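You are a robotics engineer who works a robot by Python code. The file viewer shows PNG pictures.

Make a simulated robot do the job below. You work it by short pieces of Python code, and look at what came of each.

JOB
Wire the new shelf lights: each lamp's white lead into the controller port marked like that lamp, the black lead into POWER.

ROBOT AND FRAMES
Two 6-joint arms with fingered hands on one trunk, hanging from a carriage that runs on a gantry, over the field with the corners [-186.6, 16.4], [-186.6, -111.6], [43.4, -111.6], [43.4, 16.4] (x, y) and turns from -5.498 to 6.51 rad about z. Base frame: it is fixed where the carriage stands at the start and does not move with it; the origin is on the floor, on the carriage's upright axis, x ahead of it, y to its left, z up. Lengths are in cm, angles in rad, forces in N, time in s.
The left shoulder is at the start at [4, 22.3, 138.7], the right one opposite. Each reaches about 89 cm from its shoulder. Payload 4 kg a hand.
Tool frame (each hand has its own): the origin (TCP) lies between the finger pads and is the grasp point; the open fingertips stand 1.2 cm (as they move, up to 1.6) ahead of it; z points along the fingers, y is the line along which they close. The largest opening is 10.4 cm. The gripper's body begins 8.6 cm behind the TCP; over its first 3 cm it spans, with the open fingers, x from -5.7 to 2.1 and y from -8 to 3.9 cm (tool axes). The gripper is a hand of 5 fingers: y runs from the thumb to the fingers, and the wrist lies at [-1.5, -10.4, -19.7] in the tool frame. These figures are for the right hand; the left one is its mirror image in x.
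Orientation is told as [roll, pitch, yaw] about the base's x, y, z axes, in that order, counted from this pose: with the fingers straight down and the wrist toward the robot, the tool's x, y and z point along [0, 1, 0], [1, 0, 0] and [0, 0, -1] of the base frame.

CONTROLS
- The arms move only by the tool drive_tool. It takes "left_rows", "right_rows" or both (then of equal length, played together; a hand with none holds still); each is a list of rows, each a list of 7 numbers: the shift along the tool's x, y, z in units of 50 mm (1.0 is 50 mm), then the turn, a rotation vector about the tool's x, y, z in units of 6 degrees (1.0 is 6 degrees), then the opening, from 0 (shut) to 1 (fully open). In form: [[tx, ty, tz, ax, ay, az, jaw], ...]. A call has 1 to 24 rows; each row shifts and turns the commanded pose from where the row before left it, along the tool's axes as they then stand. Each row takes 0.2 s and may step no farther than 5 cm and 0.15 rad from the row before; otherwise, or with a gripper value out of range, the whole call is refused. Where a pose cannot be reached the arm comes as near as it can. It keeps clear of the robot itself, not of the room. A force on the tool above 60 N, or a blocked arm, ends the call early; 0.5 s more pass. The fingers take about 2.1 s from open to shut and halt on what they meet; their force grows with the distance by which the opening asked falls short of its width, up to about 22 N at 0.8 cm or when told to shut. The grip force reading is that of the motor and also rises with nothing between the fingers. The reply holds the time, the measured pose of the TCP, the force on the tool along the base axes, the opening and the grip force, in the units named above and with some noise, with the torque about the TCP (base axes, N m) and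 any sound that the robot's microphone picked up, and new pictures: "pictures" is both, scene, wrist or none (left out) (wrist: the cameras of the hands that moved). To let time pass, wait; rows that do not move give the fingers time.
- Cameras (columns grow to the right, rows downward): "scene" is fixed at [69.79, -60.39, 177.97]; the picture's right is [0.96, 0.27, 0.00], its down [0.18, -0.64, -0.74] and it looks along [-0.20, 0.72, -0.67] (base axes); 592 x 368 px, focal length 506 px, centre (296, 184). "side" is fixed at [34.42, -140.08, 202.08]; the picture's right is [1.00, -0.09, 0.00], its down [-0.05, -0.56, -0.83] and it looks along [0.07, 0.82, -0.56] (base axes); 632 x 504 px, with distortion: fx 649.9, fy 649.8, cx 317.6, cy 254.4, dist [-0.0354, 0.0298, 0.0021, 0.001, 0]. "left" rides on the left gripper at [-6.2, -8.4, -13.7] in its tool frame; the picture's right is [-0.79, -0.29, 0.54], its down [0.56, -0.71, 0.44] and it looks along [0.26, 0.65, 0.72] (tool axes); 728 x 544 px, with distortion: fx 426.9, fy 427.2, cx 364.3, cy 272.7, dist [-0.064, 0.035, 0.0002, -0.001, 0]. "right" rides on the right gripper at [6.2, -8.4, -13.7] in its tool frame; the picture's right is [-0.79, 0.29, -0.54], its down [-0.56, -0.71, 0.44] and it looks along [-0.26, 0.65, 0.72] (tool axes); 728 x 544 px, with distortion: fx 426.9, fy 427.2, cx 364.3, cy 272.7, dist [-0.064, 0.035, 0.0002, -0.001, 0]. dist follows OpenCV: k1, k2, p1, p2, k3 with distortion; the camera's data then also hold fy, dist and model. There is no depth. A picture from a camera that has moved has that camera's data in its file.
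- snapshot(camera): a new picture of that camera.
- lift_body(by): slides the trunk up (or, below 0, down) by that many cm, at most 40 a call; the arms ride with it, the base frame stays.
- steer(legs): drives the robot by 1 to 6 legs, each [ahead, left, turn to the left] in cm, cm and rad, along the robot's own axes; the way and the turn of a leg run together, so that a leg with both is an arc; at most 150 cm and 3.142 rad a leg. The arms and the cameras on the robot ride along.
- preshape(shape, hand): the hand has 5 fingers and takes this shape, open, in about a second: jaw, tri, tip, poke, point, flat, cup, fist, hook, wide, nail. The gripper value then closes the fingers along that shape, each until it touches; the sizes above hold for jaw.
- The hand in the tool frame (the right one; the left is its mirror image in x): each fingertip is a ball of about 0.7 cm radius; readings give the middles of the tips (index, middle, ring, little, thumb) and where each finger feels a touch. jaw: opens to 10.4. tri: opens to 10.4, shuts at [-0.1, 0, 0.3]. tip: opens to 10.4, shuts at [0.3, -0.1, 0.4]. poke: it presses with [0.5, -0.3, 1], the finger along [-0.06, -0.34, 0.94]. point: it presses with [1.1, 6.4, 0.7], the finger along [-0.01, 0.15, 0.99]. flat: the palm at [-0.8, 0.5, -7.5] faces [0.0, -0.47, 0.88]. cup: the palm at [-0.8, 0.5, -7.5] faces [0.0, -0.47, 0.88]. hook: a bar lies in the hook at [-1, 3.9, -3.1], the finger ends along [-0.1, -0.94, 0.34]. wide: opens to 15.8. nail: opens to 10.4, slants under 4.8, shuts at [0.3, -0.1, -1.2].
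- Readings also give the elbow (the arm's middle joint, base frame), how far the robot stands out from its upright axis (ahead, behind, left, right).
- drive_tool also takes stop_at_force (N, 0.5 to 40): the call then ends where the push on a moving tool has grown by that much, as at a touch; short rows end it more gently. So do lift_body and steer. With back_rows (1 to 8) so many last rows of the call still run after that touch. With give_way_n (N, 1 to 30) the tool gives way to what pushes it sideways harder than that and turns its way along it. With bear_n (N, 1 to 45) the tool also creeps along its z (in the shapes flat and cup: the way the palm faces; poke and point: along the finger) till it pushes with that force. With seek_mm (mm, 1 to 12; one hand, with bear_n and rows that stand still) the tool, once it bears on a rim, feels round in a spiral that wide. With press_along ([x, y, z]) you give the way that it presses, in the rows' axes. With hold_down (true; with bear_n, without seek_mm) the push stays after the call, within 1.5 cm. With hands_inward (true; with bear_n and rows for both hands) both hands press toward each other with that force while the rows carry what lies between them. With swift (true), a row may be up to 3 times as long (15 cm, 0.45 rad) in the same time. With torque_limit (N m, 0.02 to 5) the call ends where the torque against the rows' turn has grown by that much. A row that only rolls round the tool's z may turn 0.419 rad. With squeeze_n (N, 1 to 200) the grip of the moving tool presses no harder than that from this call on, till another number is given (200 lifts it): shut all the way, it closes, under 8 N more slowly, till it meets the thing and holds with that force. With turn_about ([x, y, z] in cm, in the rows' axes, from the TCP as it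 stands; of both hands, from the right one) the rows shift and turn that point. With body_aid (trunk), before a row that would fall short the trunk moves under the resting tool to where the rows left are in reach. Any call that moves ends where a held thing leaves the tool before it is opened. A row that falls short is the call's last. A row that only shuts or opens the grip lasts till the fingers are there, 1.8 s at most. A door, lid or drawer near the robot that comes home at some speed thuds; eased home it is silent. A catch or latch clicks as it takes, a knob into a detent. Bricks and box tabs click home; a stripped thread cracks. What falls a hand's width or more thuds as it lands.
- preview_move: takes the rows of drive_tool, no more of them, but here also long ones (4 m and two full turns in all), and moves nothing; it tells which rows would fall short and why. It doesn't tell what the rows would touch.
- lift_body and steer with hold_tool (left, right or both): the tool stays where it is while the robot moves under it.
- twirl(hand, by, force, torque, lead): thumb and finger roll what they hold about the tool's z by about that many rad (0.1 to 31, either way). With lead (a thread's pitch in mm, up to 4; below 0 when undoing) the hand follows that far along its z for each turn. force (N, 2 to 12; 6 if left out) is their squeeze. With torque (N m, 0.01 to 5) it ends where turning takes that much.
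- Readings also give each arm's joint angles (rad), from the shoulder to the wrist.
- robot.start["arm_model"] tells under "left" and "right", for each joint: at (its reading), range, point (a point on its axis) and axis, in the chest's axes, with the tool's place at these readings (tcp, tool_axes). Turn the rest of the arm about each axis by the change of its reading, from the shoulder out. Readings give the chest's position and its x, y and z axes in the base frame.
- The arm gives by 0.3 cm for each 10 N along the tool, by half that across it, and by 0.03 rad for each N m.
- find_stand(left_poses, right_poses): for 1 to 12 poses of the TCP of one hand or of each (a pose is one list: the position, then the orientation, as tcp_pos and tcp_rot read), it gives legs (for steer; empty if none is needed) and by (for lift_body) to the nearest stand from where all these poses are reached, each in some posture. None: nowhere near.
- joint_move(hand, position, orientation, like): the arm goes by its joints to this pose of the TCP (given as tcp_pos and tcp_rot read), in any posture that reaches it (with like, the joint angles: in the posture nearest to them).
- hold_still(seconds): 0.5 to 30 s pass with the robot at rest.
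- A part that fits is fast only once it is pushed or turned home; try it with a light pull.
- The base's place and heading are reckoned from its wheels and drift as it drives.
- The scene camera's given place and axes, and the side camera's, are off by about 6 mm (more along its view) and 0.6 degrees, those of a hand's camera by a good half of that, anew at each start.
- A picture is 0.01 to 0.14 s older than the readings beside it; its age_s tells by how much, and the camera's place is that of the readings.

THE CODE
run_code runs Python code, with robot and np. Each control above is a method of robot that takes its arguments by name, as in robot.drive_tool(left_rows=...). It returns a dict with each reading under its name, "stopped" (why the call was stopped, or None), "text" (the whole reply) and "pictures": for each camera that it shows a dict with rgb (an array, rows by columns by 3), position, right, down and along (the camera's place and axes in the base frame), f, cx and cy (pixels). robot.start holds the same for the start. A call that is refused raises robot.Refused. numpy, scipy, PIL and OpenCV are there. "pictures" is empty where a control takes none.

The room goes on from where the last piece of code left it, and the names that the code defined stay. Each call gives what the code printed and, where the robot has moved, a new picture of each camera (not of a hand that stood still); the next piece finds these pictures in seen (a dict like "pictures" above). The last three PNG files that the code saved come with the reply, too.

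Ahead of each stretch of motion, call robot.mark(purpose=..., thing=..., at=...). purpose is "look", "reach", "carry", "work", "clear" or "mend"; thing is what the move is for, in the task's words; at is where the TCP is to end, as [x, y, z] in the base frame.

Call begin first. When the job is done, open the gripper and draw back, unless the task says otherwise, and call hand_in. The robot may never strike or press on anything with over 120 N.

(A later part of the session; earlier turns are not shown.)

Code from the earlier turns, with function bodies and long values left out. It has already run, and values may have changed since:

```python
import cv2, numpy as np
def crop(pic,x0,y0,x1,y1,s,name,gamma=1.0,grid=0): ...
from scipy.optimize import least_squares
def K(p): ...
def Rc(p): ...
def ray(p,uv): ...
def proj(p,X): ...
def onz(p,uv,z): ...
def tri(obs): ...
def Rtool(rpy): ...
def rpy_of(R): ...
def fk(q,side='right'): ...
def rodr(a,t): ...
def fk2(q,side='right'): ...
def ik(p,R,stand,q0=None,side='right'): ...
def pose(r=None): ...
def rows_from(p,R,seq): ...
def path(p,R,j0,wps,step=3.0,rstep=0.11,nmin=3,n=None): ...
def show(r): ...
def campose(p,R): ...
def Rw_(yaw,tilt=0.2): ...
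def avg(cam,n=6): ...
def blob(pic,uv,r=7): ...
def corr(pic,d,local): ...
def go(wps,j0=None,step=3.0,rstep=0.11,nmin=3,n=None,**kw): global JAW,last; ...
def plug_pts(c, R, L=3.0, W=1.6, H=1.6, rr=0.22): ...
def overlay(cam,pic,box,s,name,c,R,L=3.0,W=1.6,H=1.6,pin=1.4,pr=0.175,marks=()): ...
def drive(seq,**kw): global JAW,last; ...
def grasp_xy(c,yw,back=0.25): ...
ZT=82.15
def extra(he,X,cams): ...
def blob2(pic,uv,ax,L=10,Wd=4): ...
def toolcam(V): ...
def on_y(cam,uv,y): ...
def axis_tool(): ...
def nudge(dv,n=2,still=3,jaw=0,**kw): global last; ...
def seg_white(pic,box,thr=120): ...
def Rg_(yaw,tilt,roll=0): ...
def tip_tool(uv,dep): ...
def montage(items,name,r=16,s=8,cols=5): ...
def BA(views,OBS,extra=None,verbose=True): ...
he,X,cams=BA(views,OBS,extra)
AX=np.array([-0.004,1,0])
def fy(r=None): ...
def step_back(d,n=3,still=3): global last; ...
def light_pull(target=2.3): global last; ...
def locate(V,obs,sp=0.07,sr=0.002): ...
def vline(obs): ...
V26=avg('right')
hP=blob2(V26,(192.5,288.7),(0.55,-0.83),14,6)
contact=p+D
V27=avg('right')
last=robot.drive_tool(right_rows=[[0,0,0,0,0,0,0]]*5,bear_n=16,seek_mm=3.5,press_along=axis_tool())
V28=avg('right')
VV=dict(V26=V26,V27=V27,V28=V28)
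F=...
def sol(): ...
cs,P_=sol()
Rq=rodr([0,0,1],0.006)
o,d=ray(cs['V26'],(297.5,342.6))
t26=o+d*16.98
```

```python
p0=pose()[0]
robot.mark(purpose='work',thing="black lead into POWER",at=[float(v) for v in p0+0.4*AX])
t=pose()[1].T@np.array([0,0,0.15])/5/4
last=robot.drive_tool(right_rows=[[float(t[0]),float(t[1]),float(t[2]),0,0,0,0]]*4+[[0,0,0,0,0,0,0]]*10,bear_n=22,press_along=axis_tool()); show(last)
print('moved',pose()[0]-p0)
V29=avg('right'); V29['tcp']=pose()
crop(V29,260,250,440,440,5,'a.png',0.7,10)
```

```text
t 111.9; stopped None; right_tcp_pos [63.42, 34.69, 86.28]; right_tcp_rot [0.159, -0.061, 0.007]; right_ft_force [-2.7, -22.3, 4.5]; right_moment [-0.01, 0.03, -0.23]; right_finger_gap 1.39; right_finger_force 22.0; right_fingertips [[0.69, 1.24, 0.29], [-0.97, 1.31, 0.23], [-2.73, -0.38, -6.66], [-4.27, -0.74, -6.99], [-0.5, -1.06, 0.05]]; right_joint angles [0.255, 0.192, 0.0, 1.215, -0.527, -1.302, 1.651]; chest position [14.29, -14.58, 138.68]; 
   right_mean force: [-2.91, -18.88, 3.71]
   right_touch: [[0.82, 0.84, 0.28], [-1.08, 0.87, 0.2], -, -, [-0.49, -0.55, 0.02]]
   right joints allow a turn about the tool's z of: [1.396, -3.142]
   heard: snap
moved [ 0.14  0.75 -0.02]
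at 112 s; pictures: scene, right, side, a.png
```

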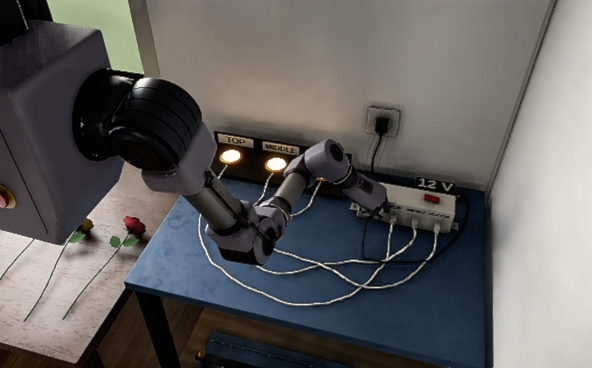

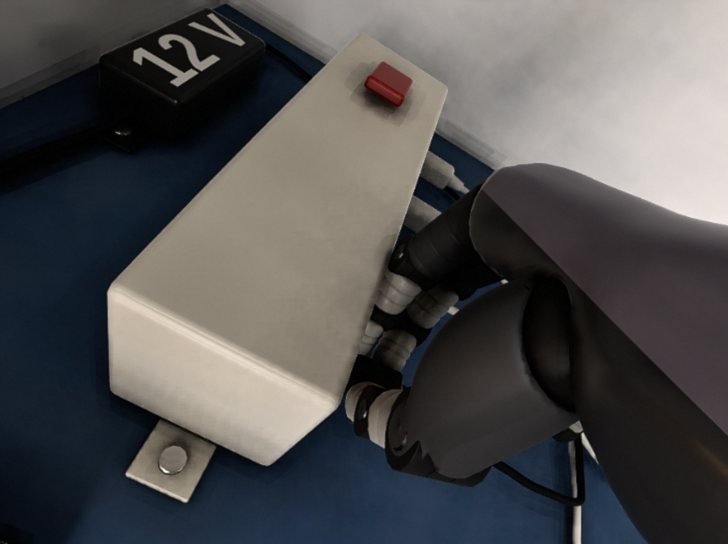

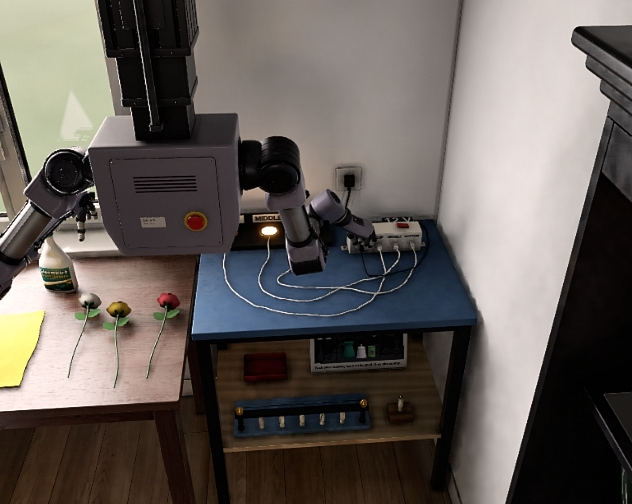

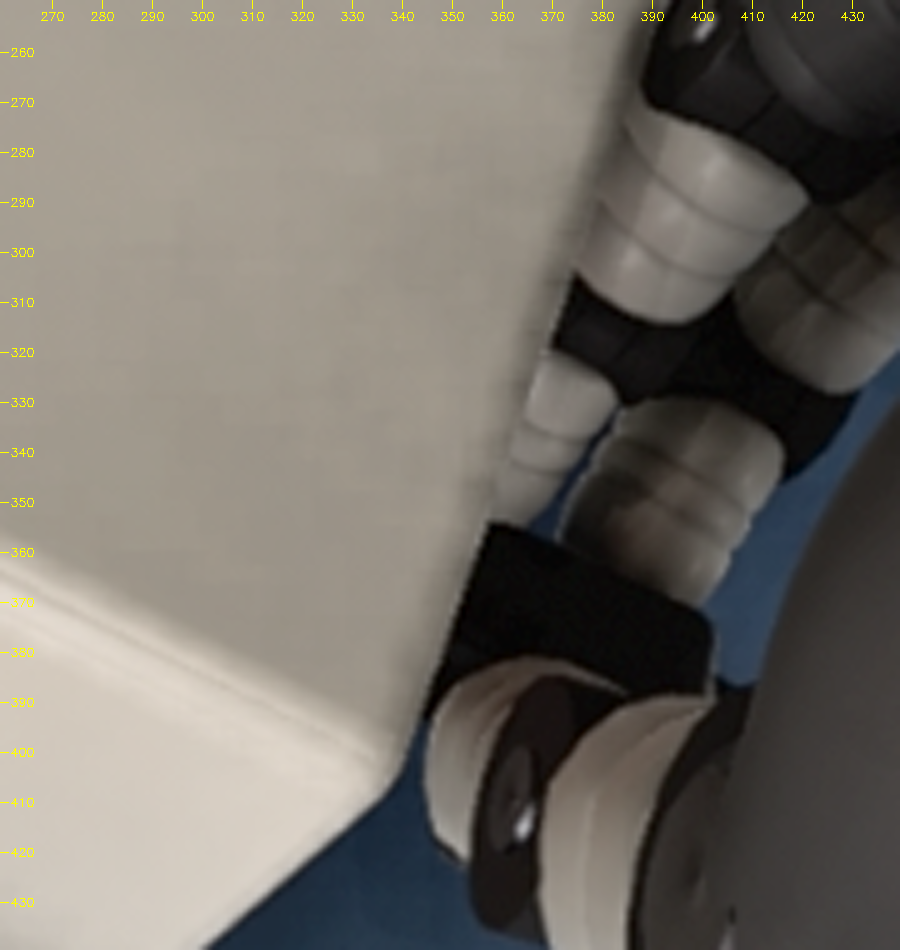

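```python
p_in=pose()[0]
robot.mark(purpose='work',thing="black lead: light pull",at=[float(v) for v in p_in-0.5*AX])
step_back(1.6,n=7,still=3)
if fy()<1.5:
    step_back(min(0.6,(3.0-fy())/20),n=2,still=3)
print(pose()[0]-p_in)
```

```text
back 1.6 pos [63.32, 34.42, 86.52] F [-0.8, 5.3, -2.7] mean [-0.68, 5.18, -3.57] None []
[-0.1  -0.27  0.24]
at 114 s; pictures: scene, left, side
```

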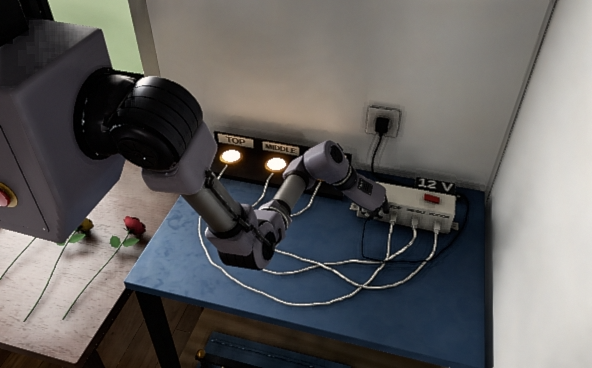

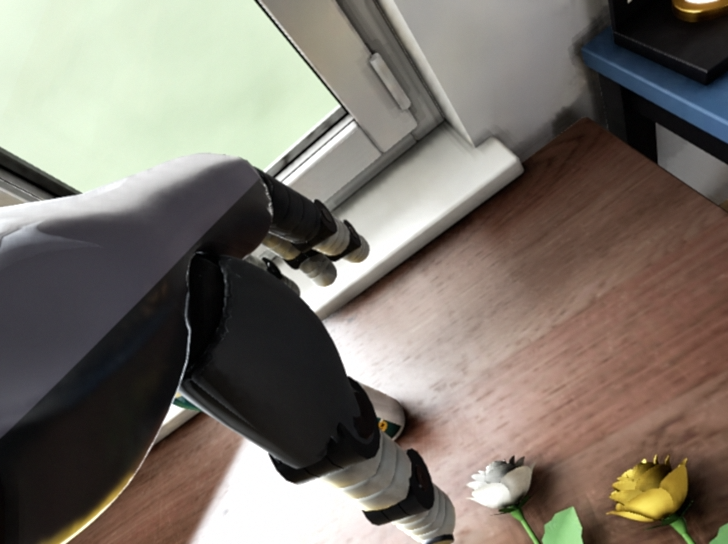

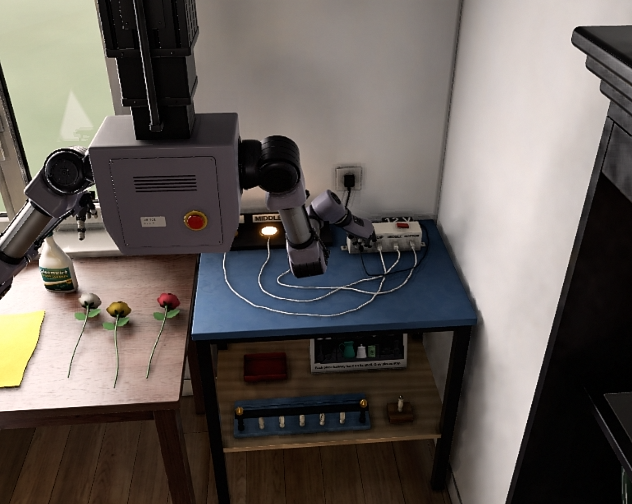

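```python
end=np.array([66,19.5,97.])
robot.mark(purpose='clear',thing="black lead",at=[float(v) for v in end])
last=robot.drive_tool(right_rows=[[0,0,0,0,0,0,0.26]]); JAW=0.26; show(last)
p,R=pose()
go([(p+[0,-1.2,2.6],R,0.28),((64,28,93),Rg_(0.15,0.18,0.03),0.55),(end,Rg_(0.4,0.2,0),1.0)],step=2.0)
VE=avg('right'); crop(VE,0,100,420,400,3,'a.png',0.75,20)
crop(avg('scene'),170,110,500,330,4,'b.png',0.8,20)
```

```text
t 116.8; stopped None; right_tcp_pos [63.33, 34.43, 86.47]; right_tcp_rot [0.174, -0.056, 0.012]; right_ft_force [-0.5, -0.7, 0.1]; right_moment [0.0, -0.04, 0.0]; right_finger_gap 3.17; right_finger_force 0.0; right_fingertips [[0.82, 2.33, 0.32], [-0.99, 1.97, 0.35], [-2.66, -0.63, -5.69], [-4.14, -0.98, -6.3], [-0.15, -2.1, 0.24]]; right_joint angles [0.223, 0.197, 0.0, 1.257, -0.515, -1.297, 1.651]; chest position [14.24, -14.36, 138.77]; 
   right_mean force: [-0.13, -0.23, -0.16]
   right_touch: [[1.38, 2.41, 0.45], -, -, -, -]
   right joints allow a turn about the tool's z of: [1.745, -3.491]
t 120.1; stopped None; right_tcp_pos [66.02, 19.26, 96.91]; right_tcp_rot [0.202, -0.002, 0.402]; right_ft_force [-0.6, -0.1, -0.2]; right_moment [0.0, -0.04, 0.01]; right_finger_gap 8.35; right_finger_force 0.0; right_fingertips [[0.93, 4.84, 0.41], [-1.04, 4.78, 0.36], [-2.61, -0.68, -5.43], [-4.24, -0.91, -6.16], [0.02, -4.84, 0.25]]; right_joint angles [-0.635, 1.037, 0.0, 2.136, 0.099, -1.23, 1.932]; chest position [14.22, -14.34, 138.77]; 
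   right joints allow a turn about the tool's z of: [0.873, 0.0]
at 122 s; pictures: scene, right, side, a.png, b.png
```

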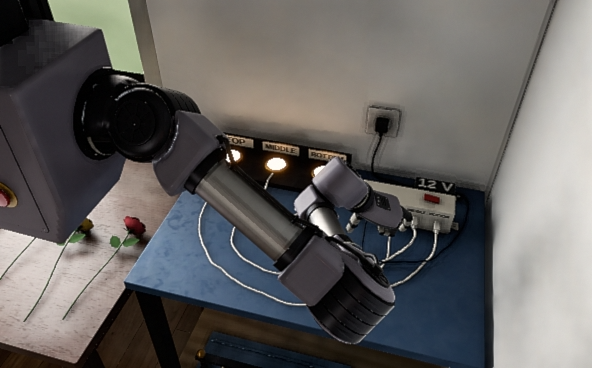

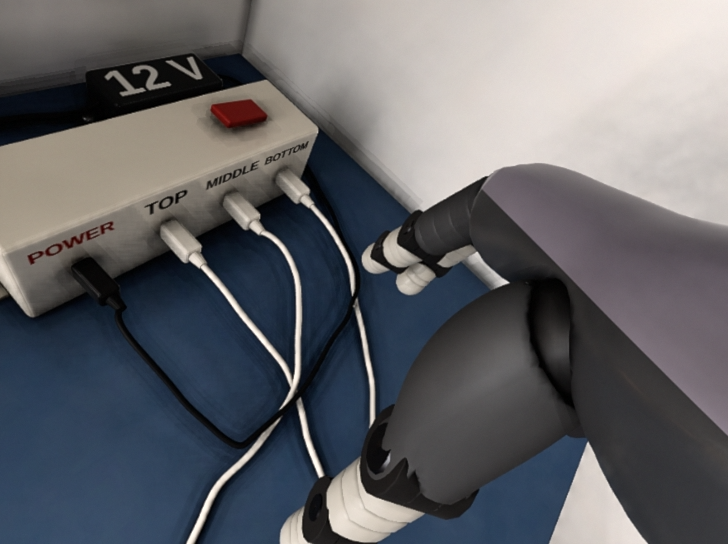

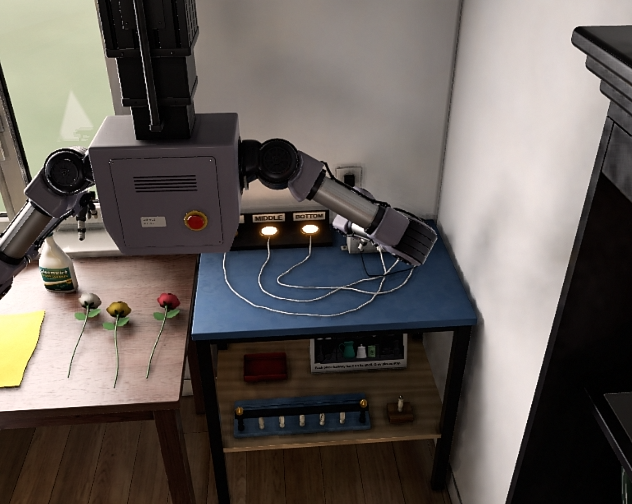

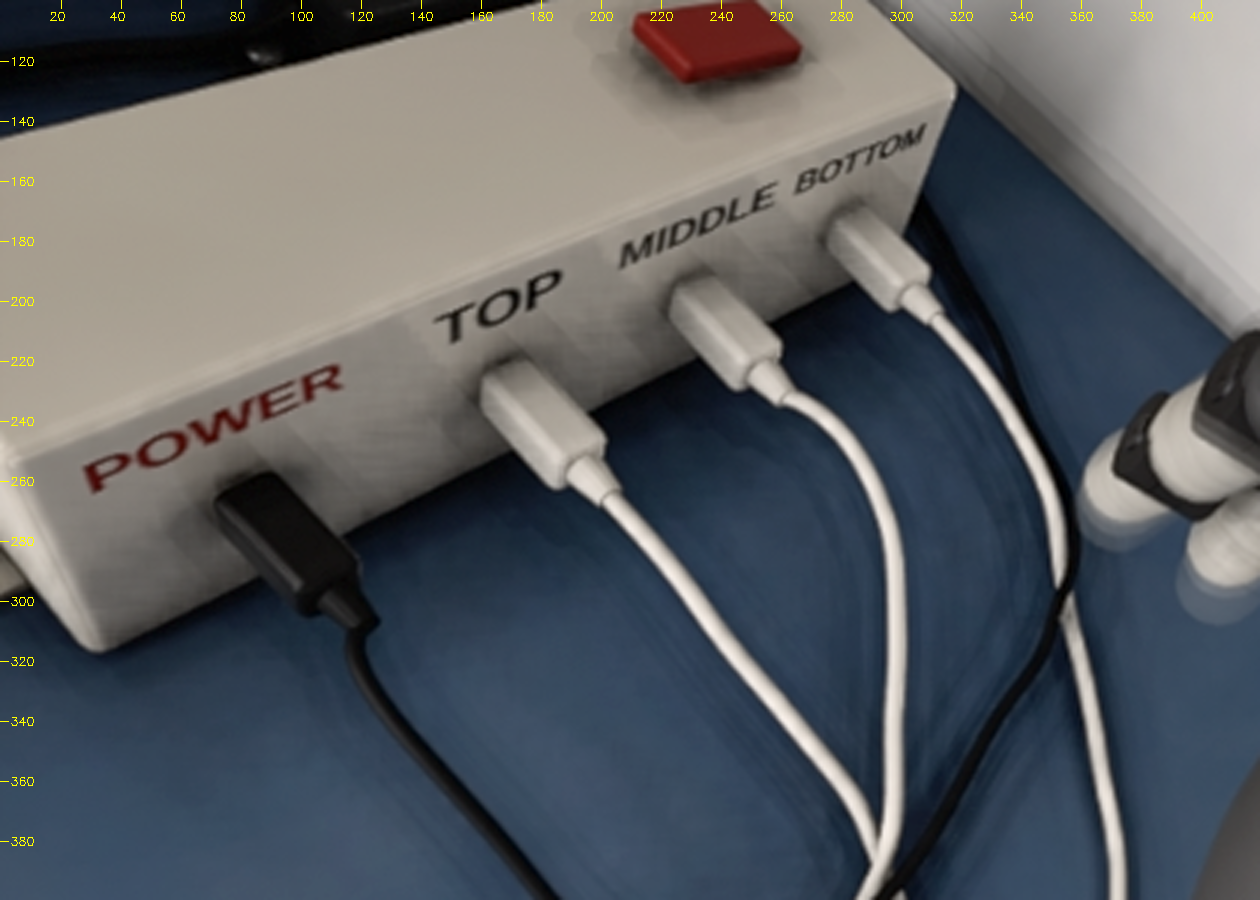

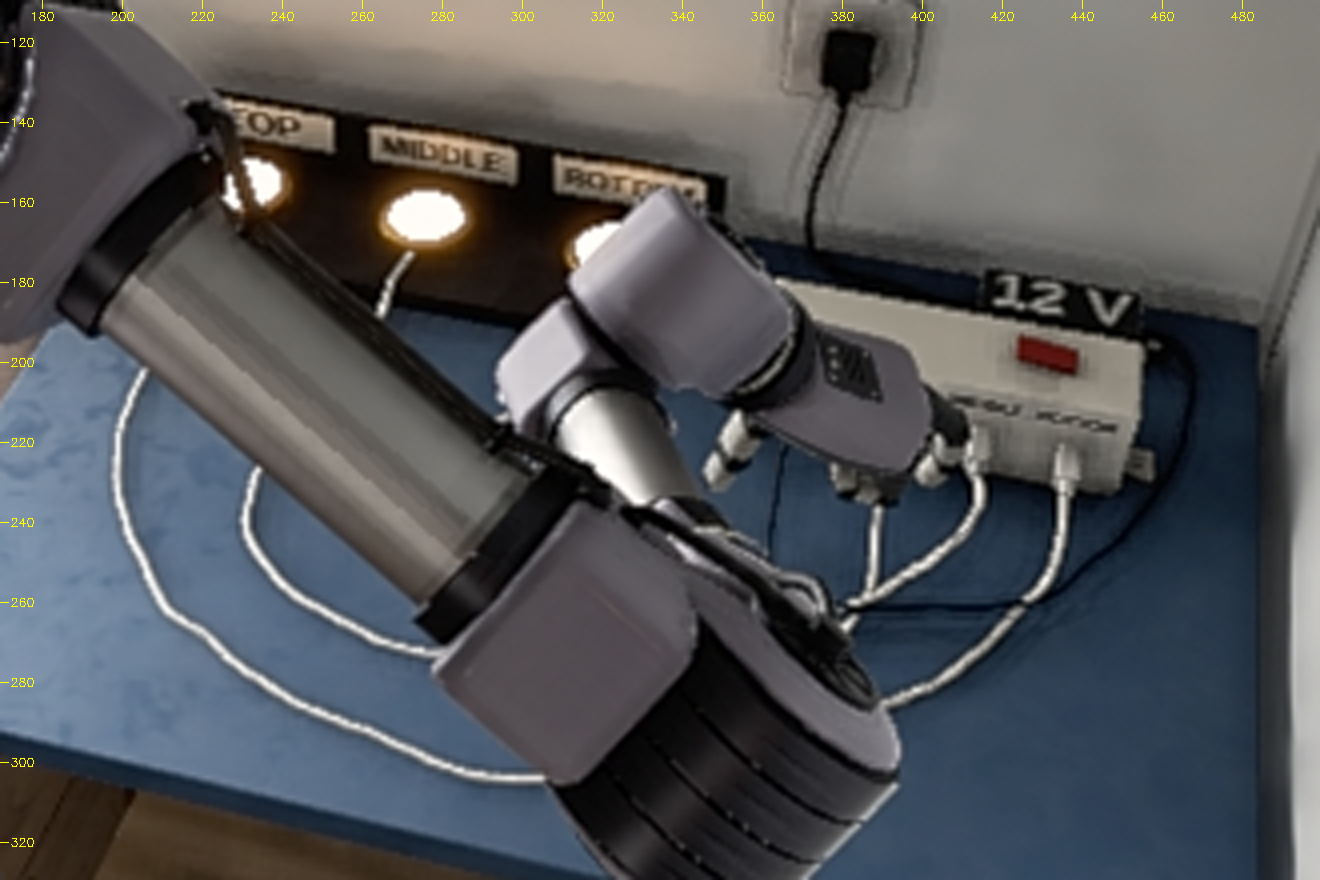

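```python
VE=avg('right'); cE=corr(VE,he,True)
for k,uv in [('POWER',(121.5,308.5)),('TOP',(202.3,265)),('MIDDLE',(261.8,232)),('BOTTOM',(311.3,205.5))]:
    print(k,onz(cE,uv,X[k][2])-X[k])
crop(avg('side'),200,200,440,335,5.5,'a.png',0.8,20)
```

```text
POWER [ 0.18 -3.91  0.  ]
TOP [-0.04 -3.97  0.  ]
MIDDLE [-0.12 -3.94  0.  ]
BOTTOM [-0.16 -3.98  0.  ]
at 126 s; pictures: a.png
```

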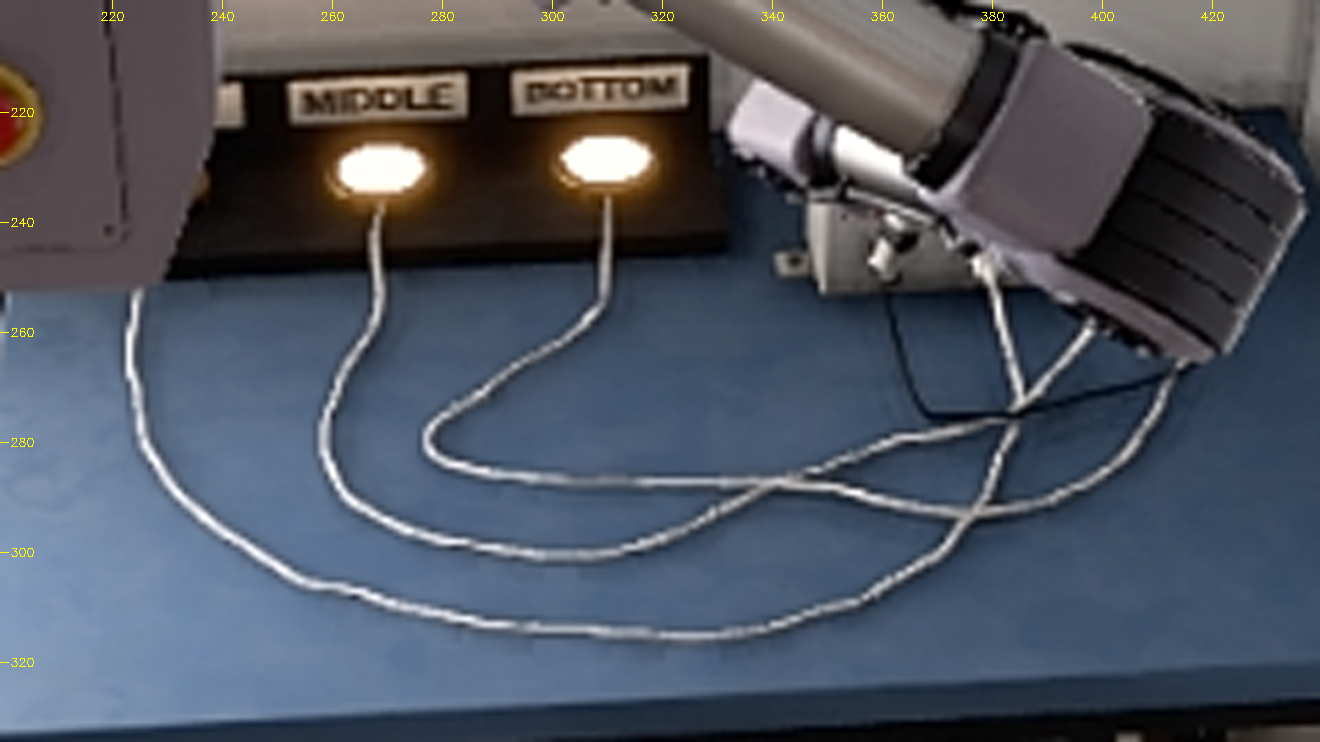

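Request:
hand_in()

```text
Handed in.
```

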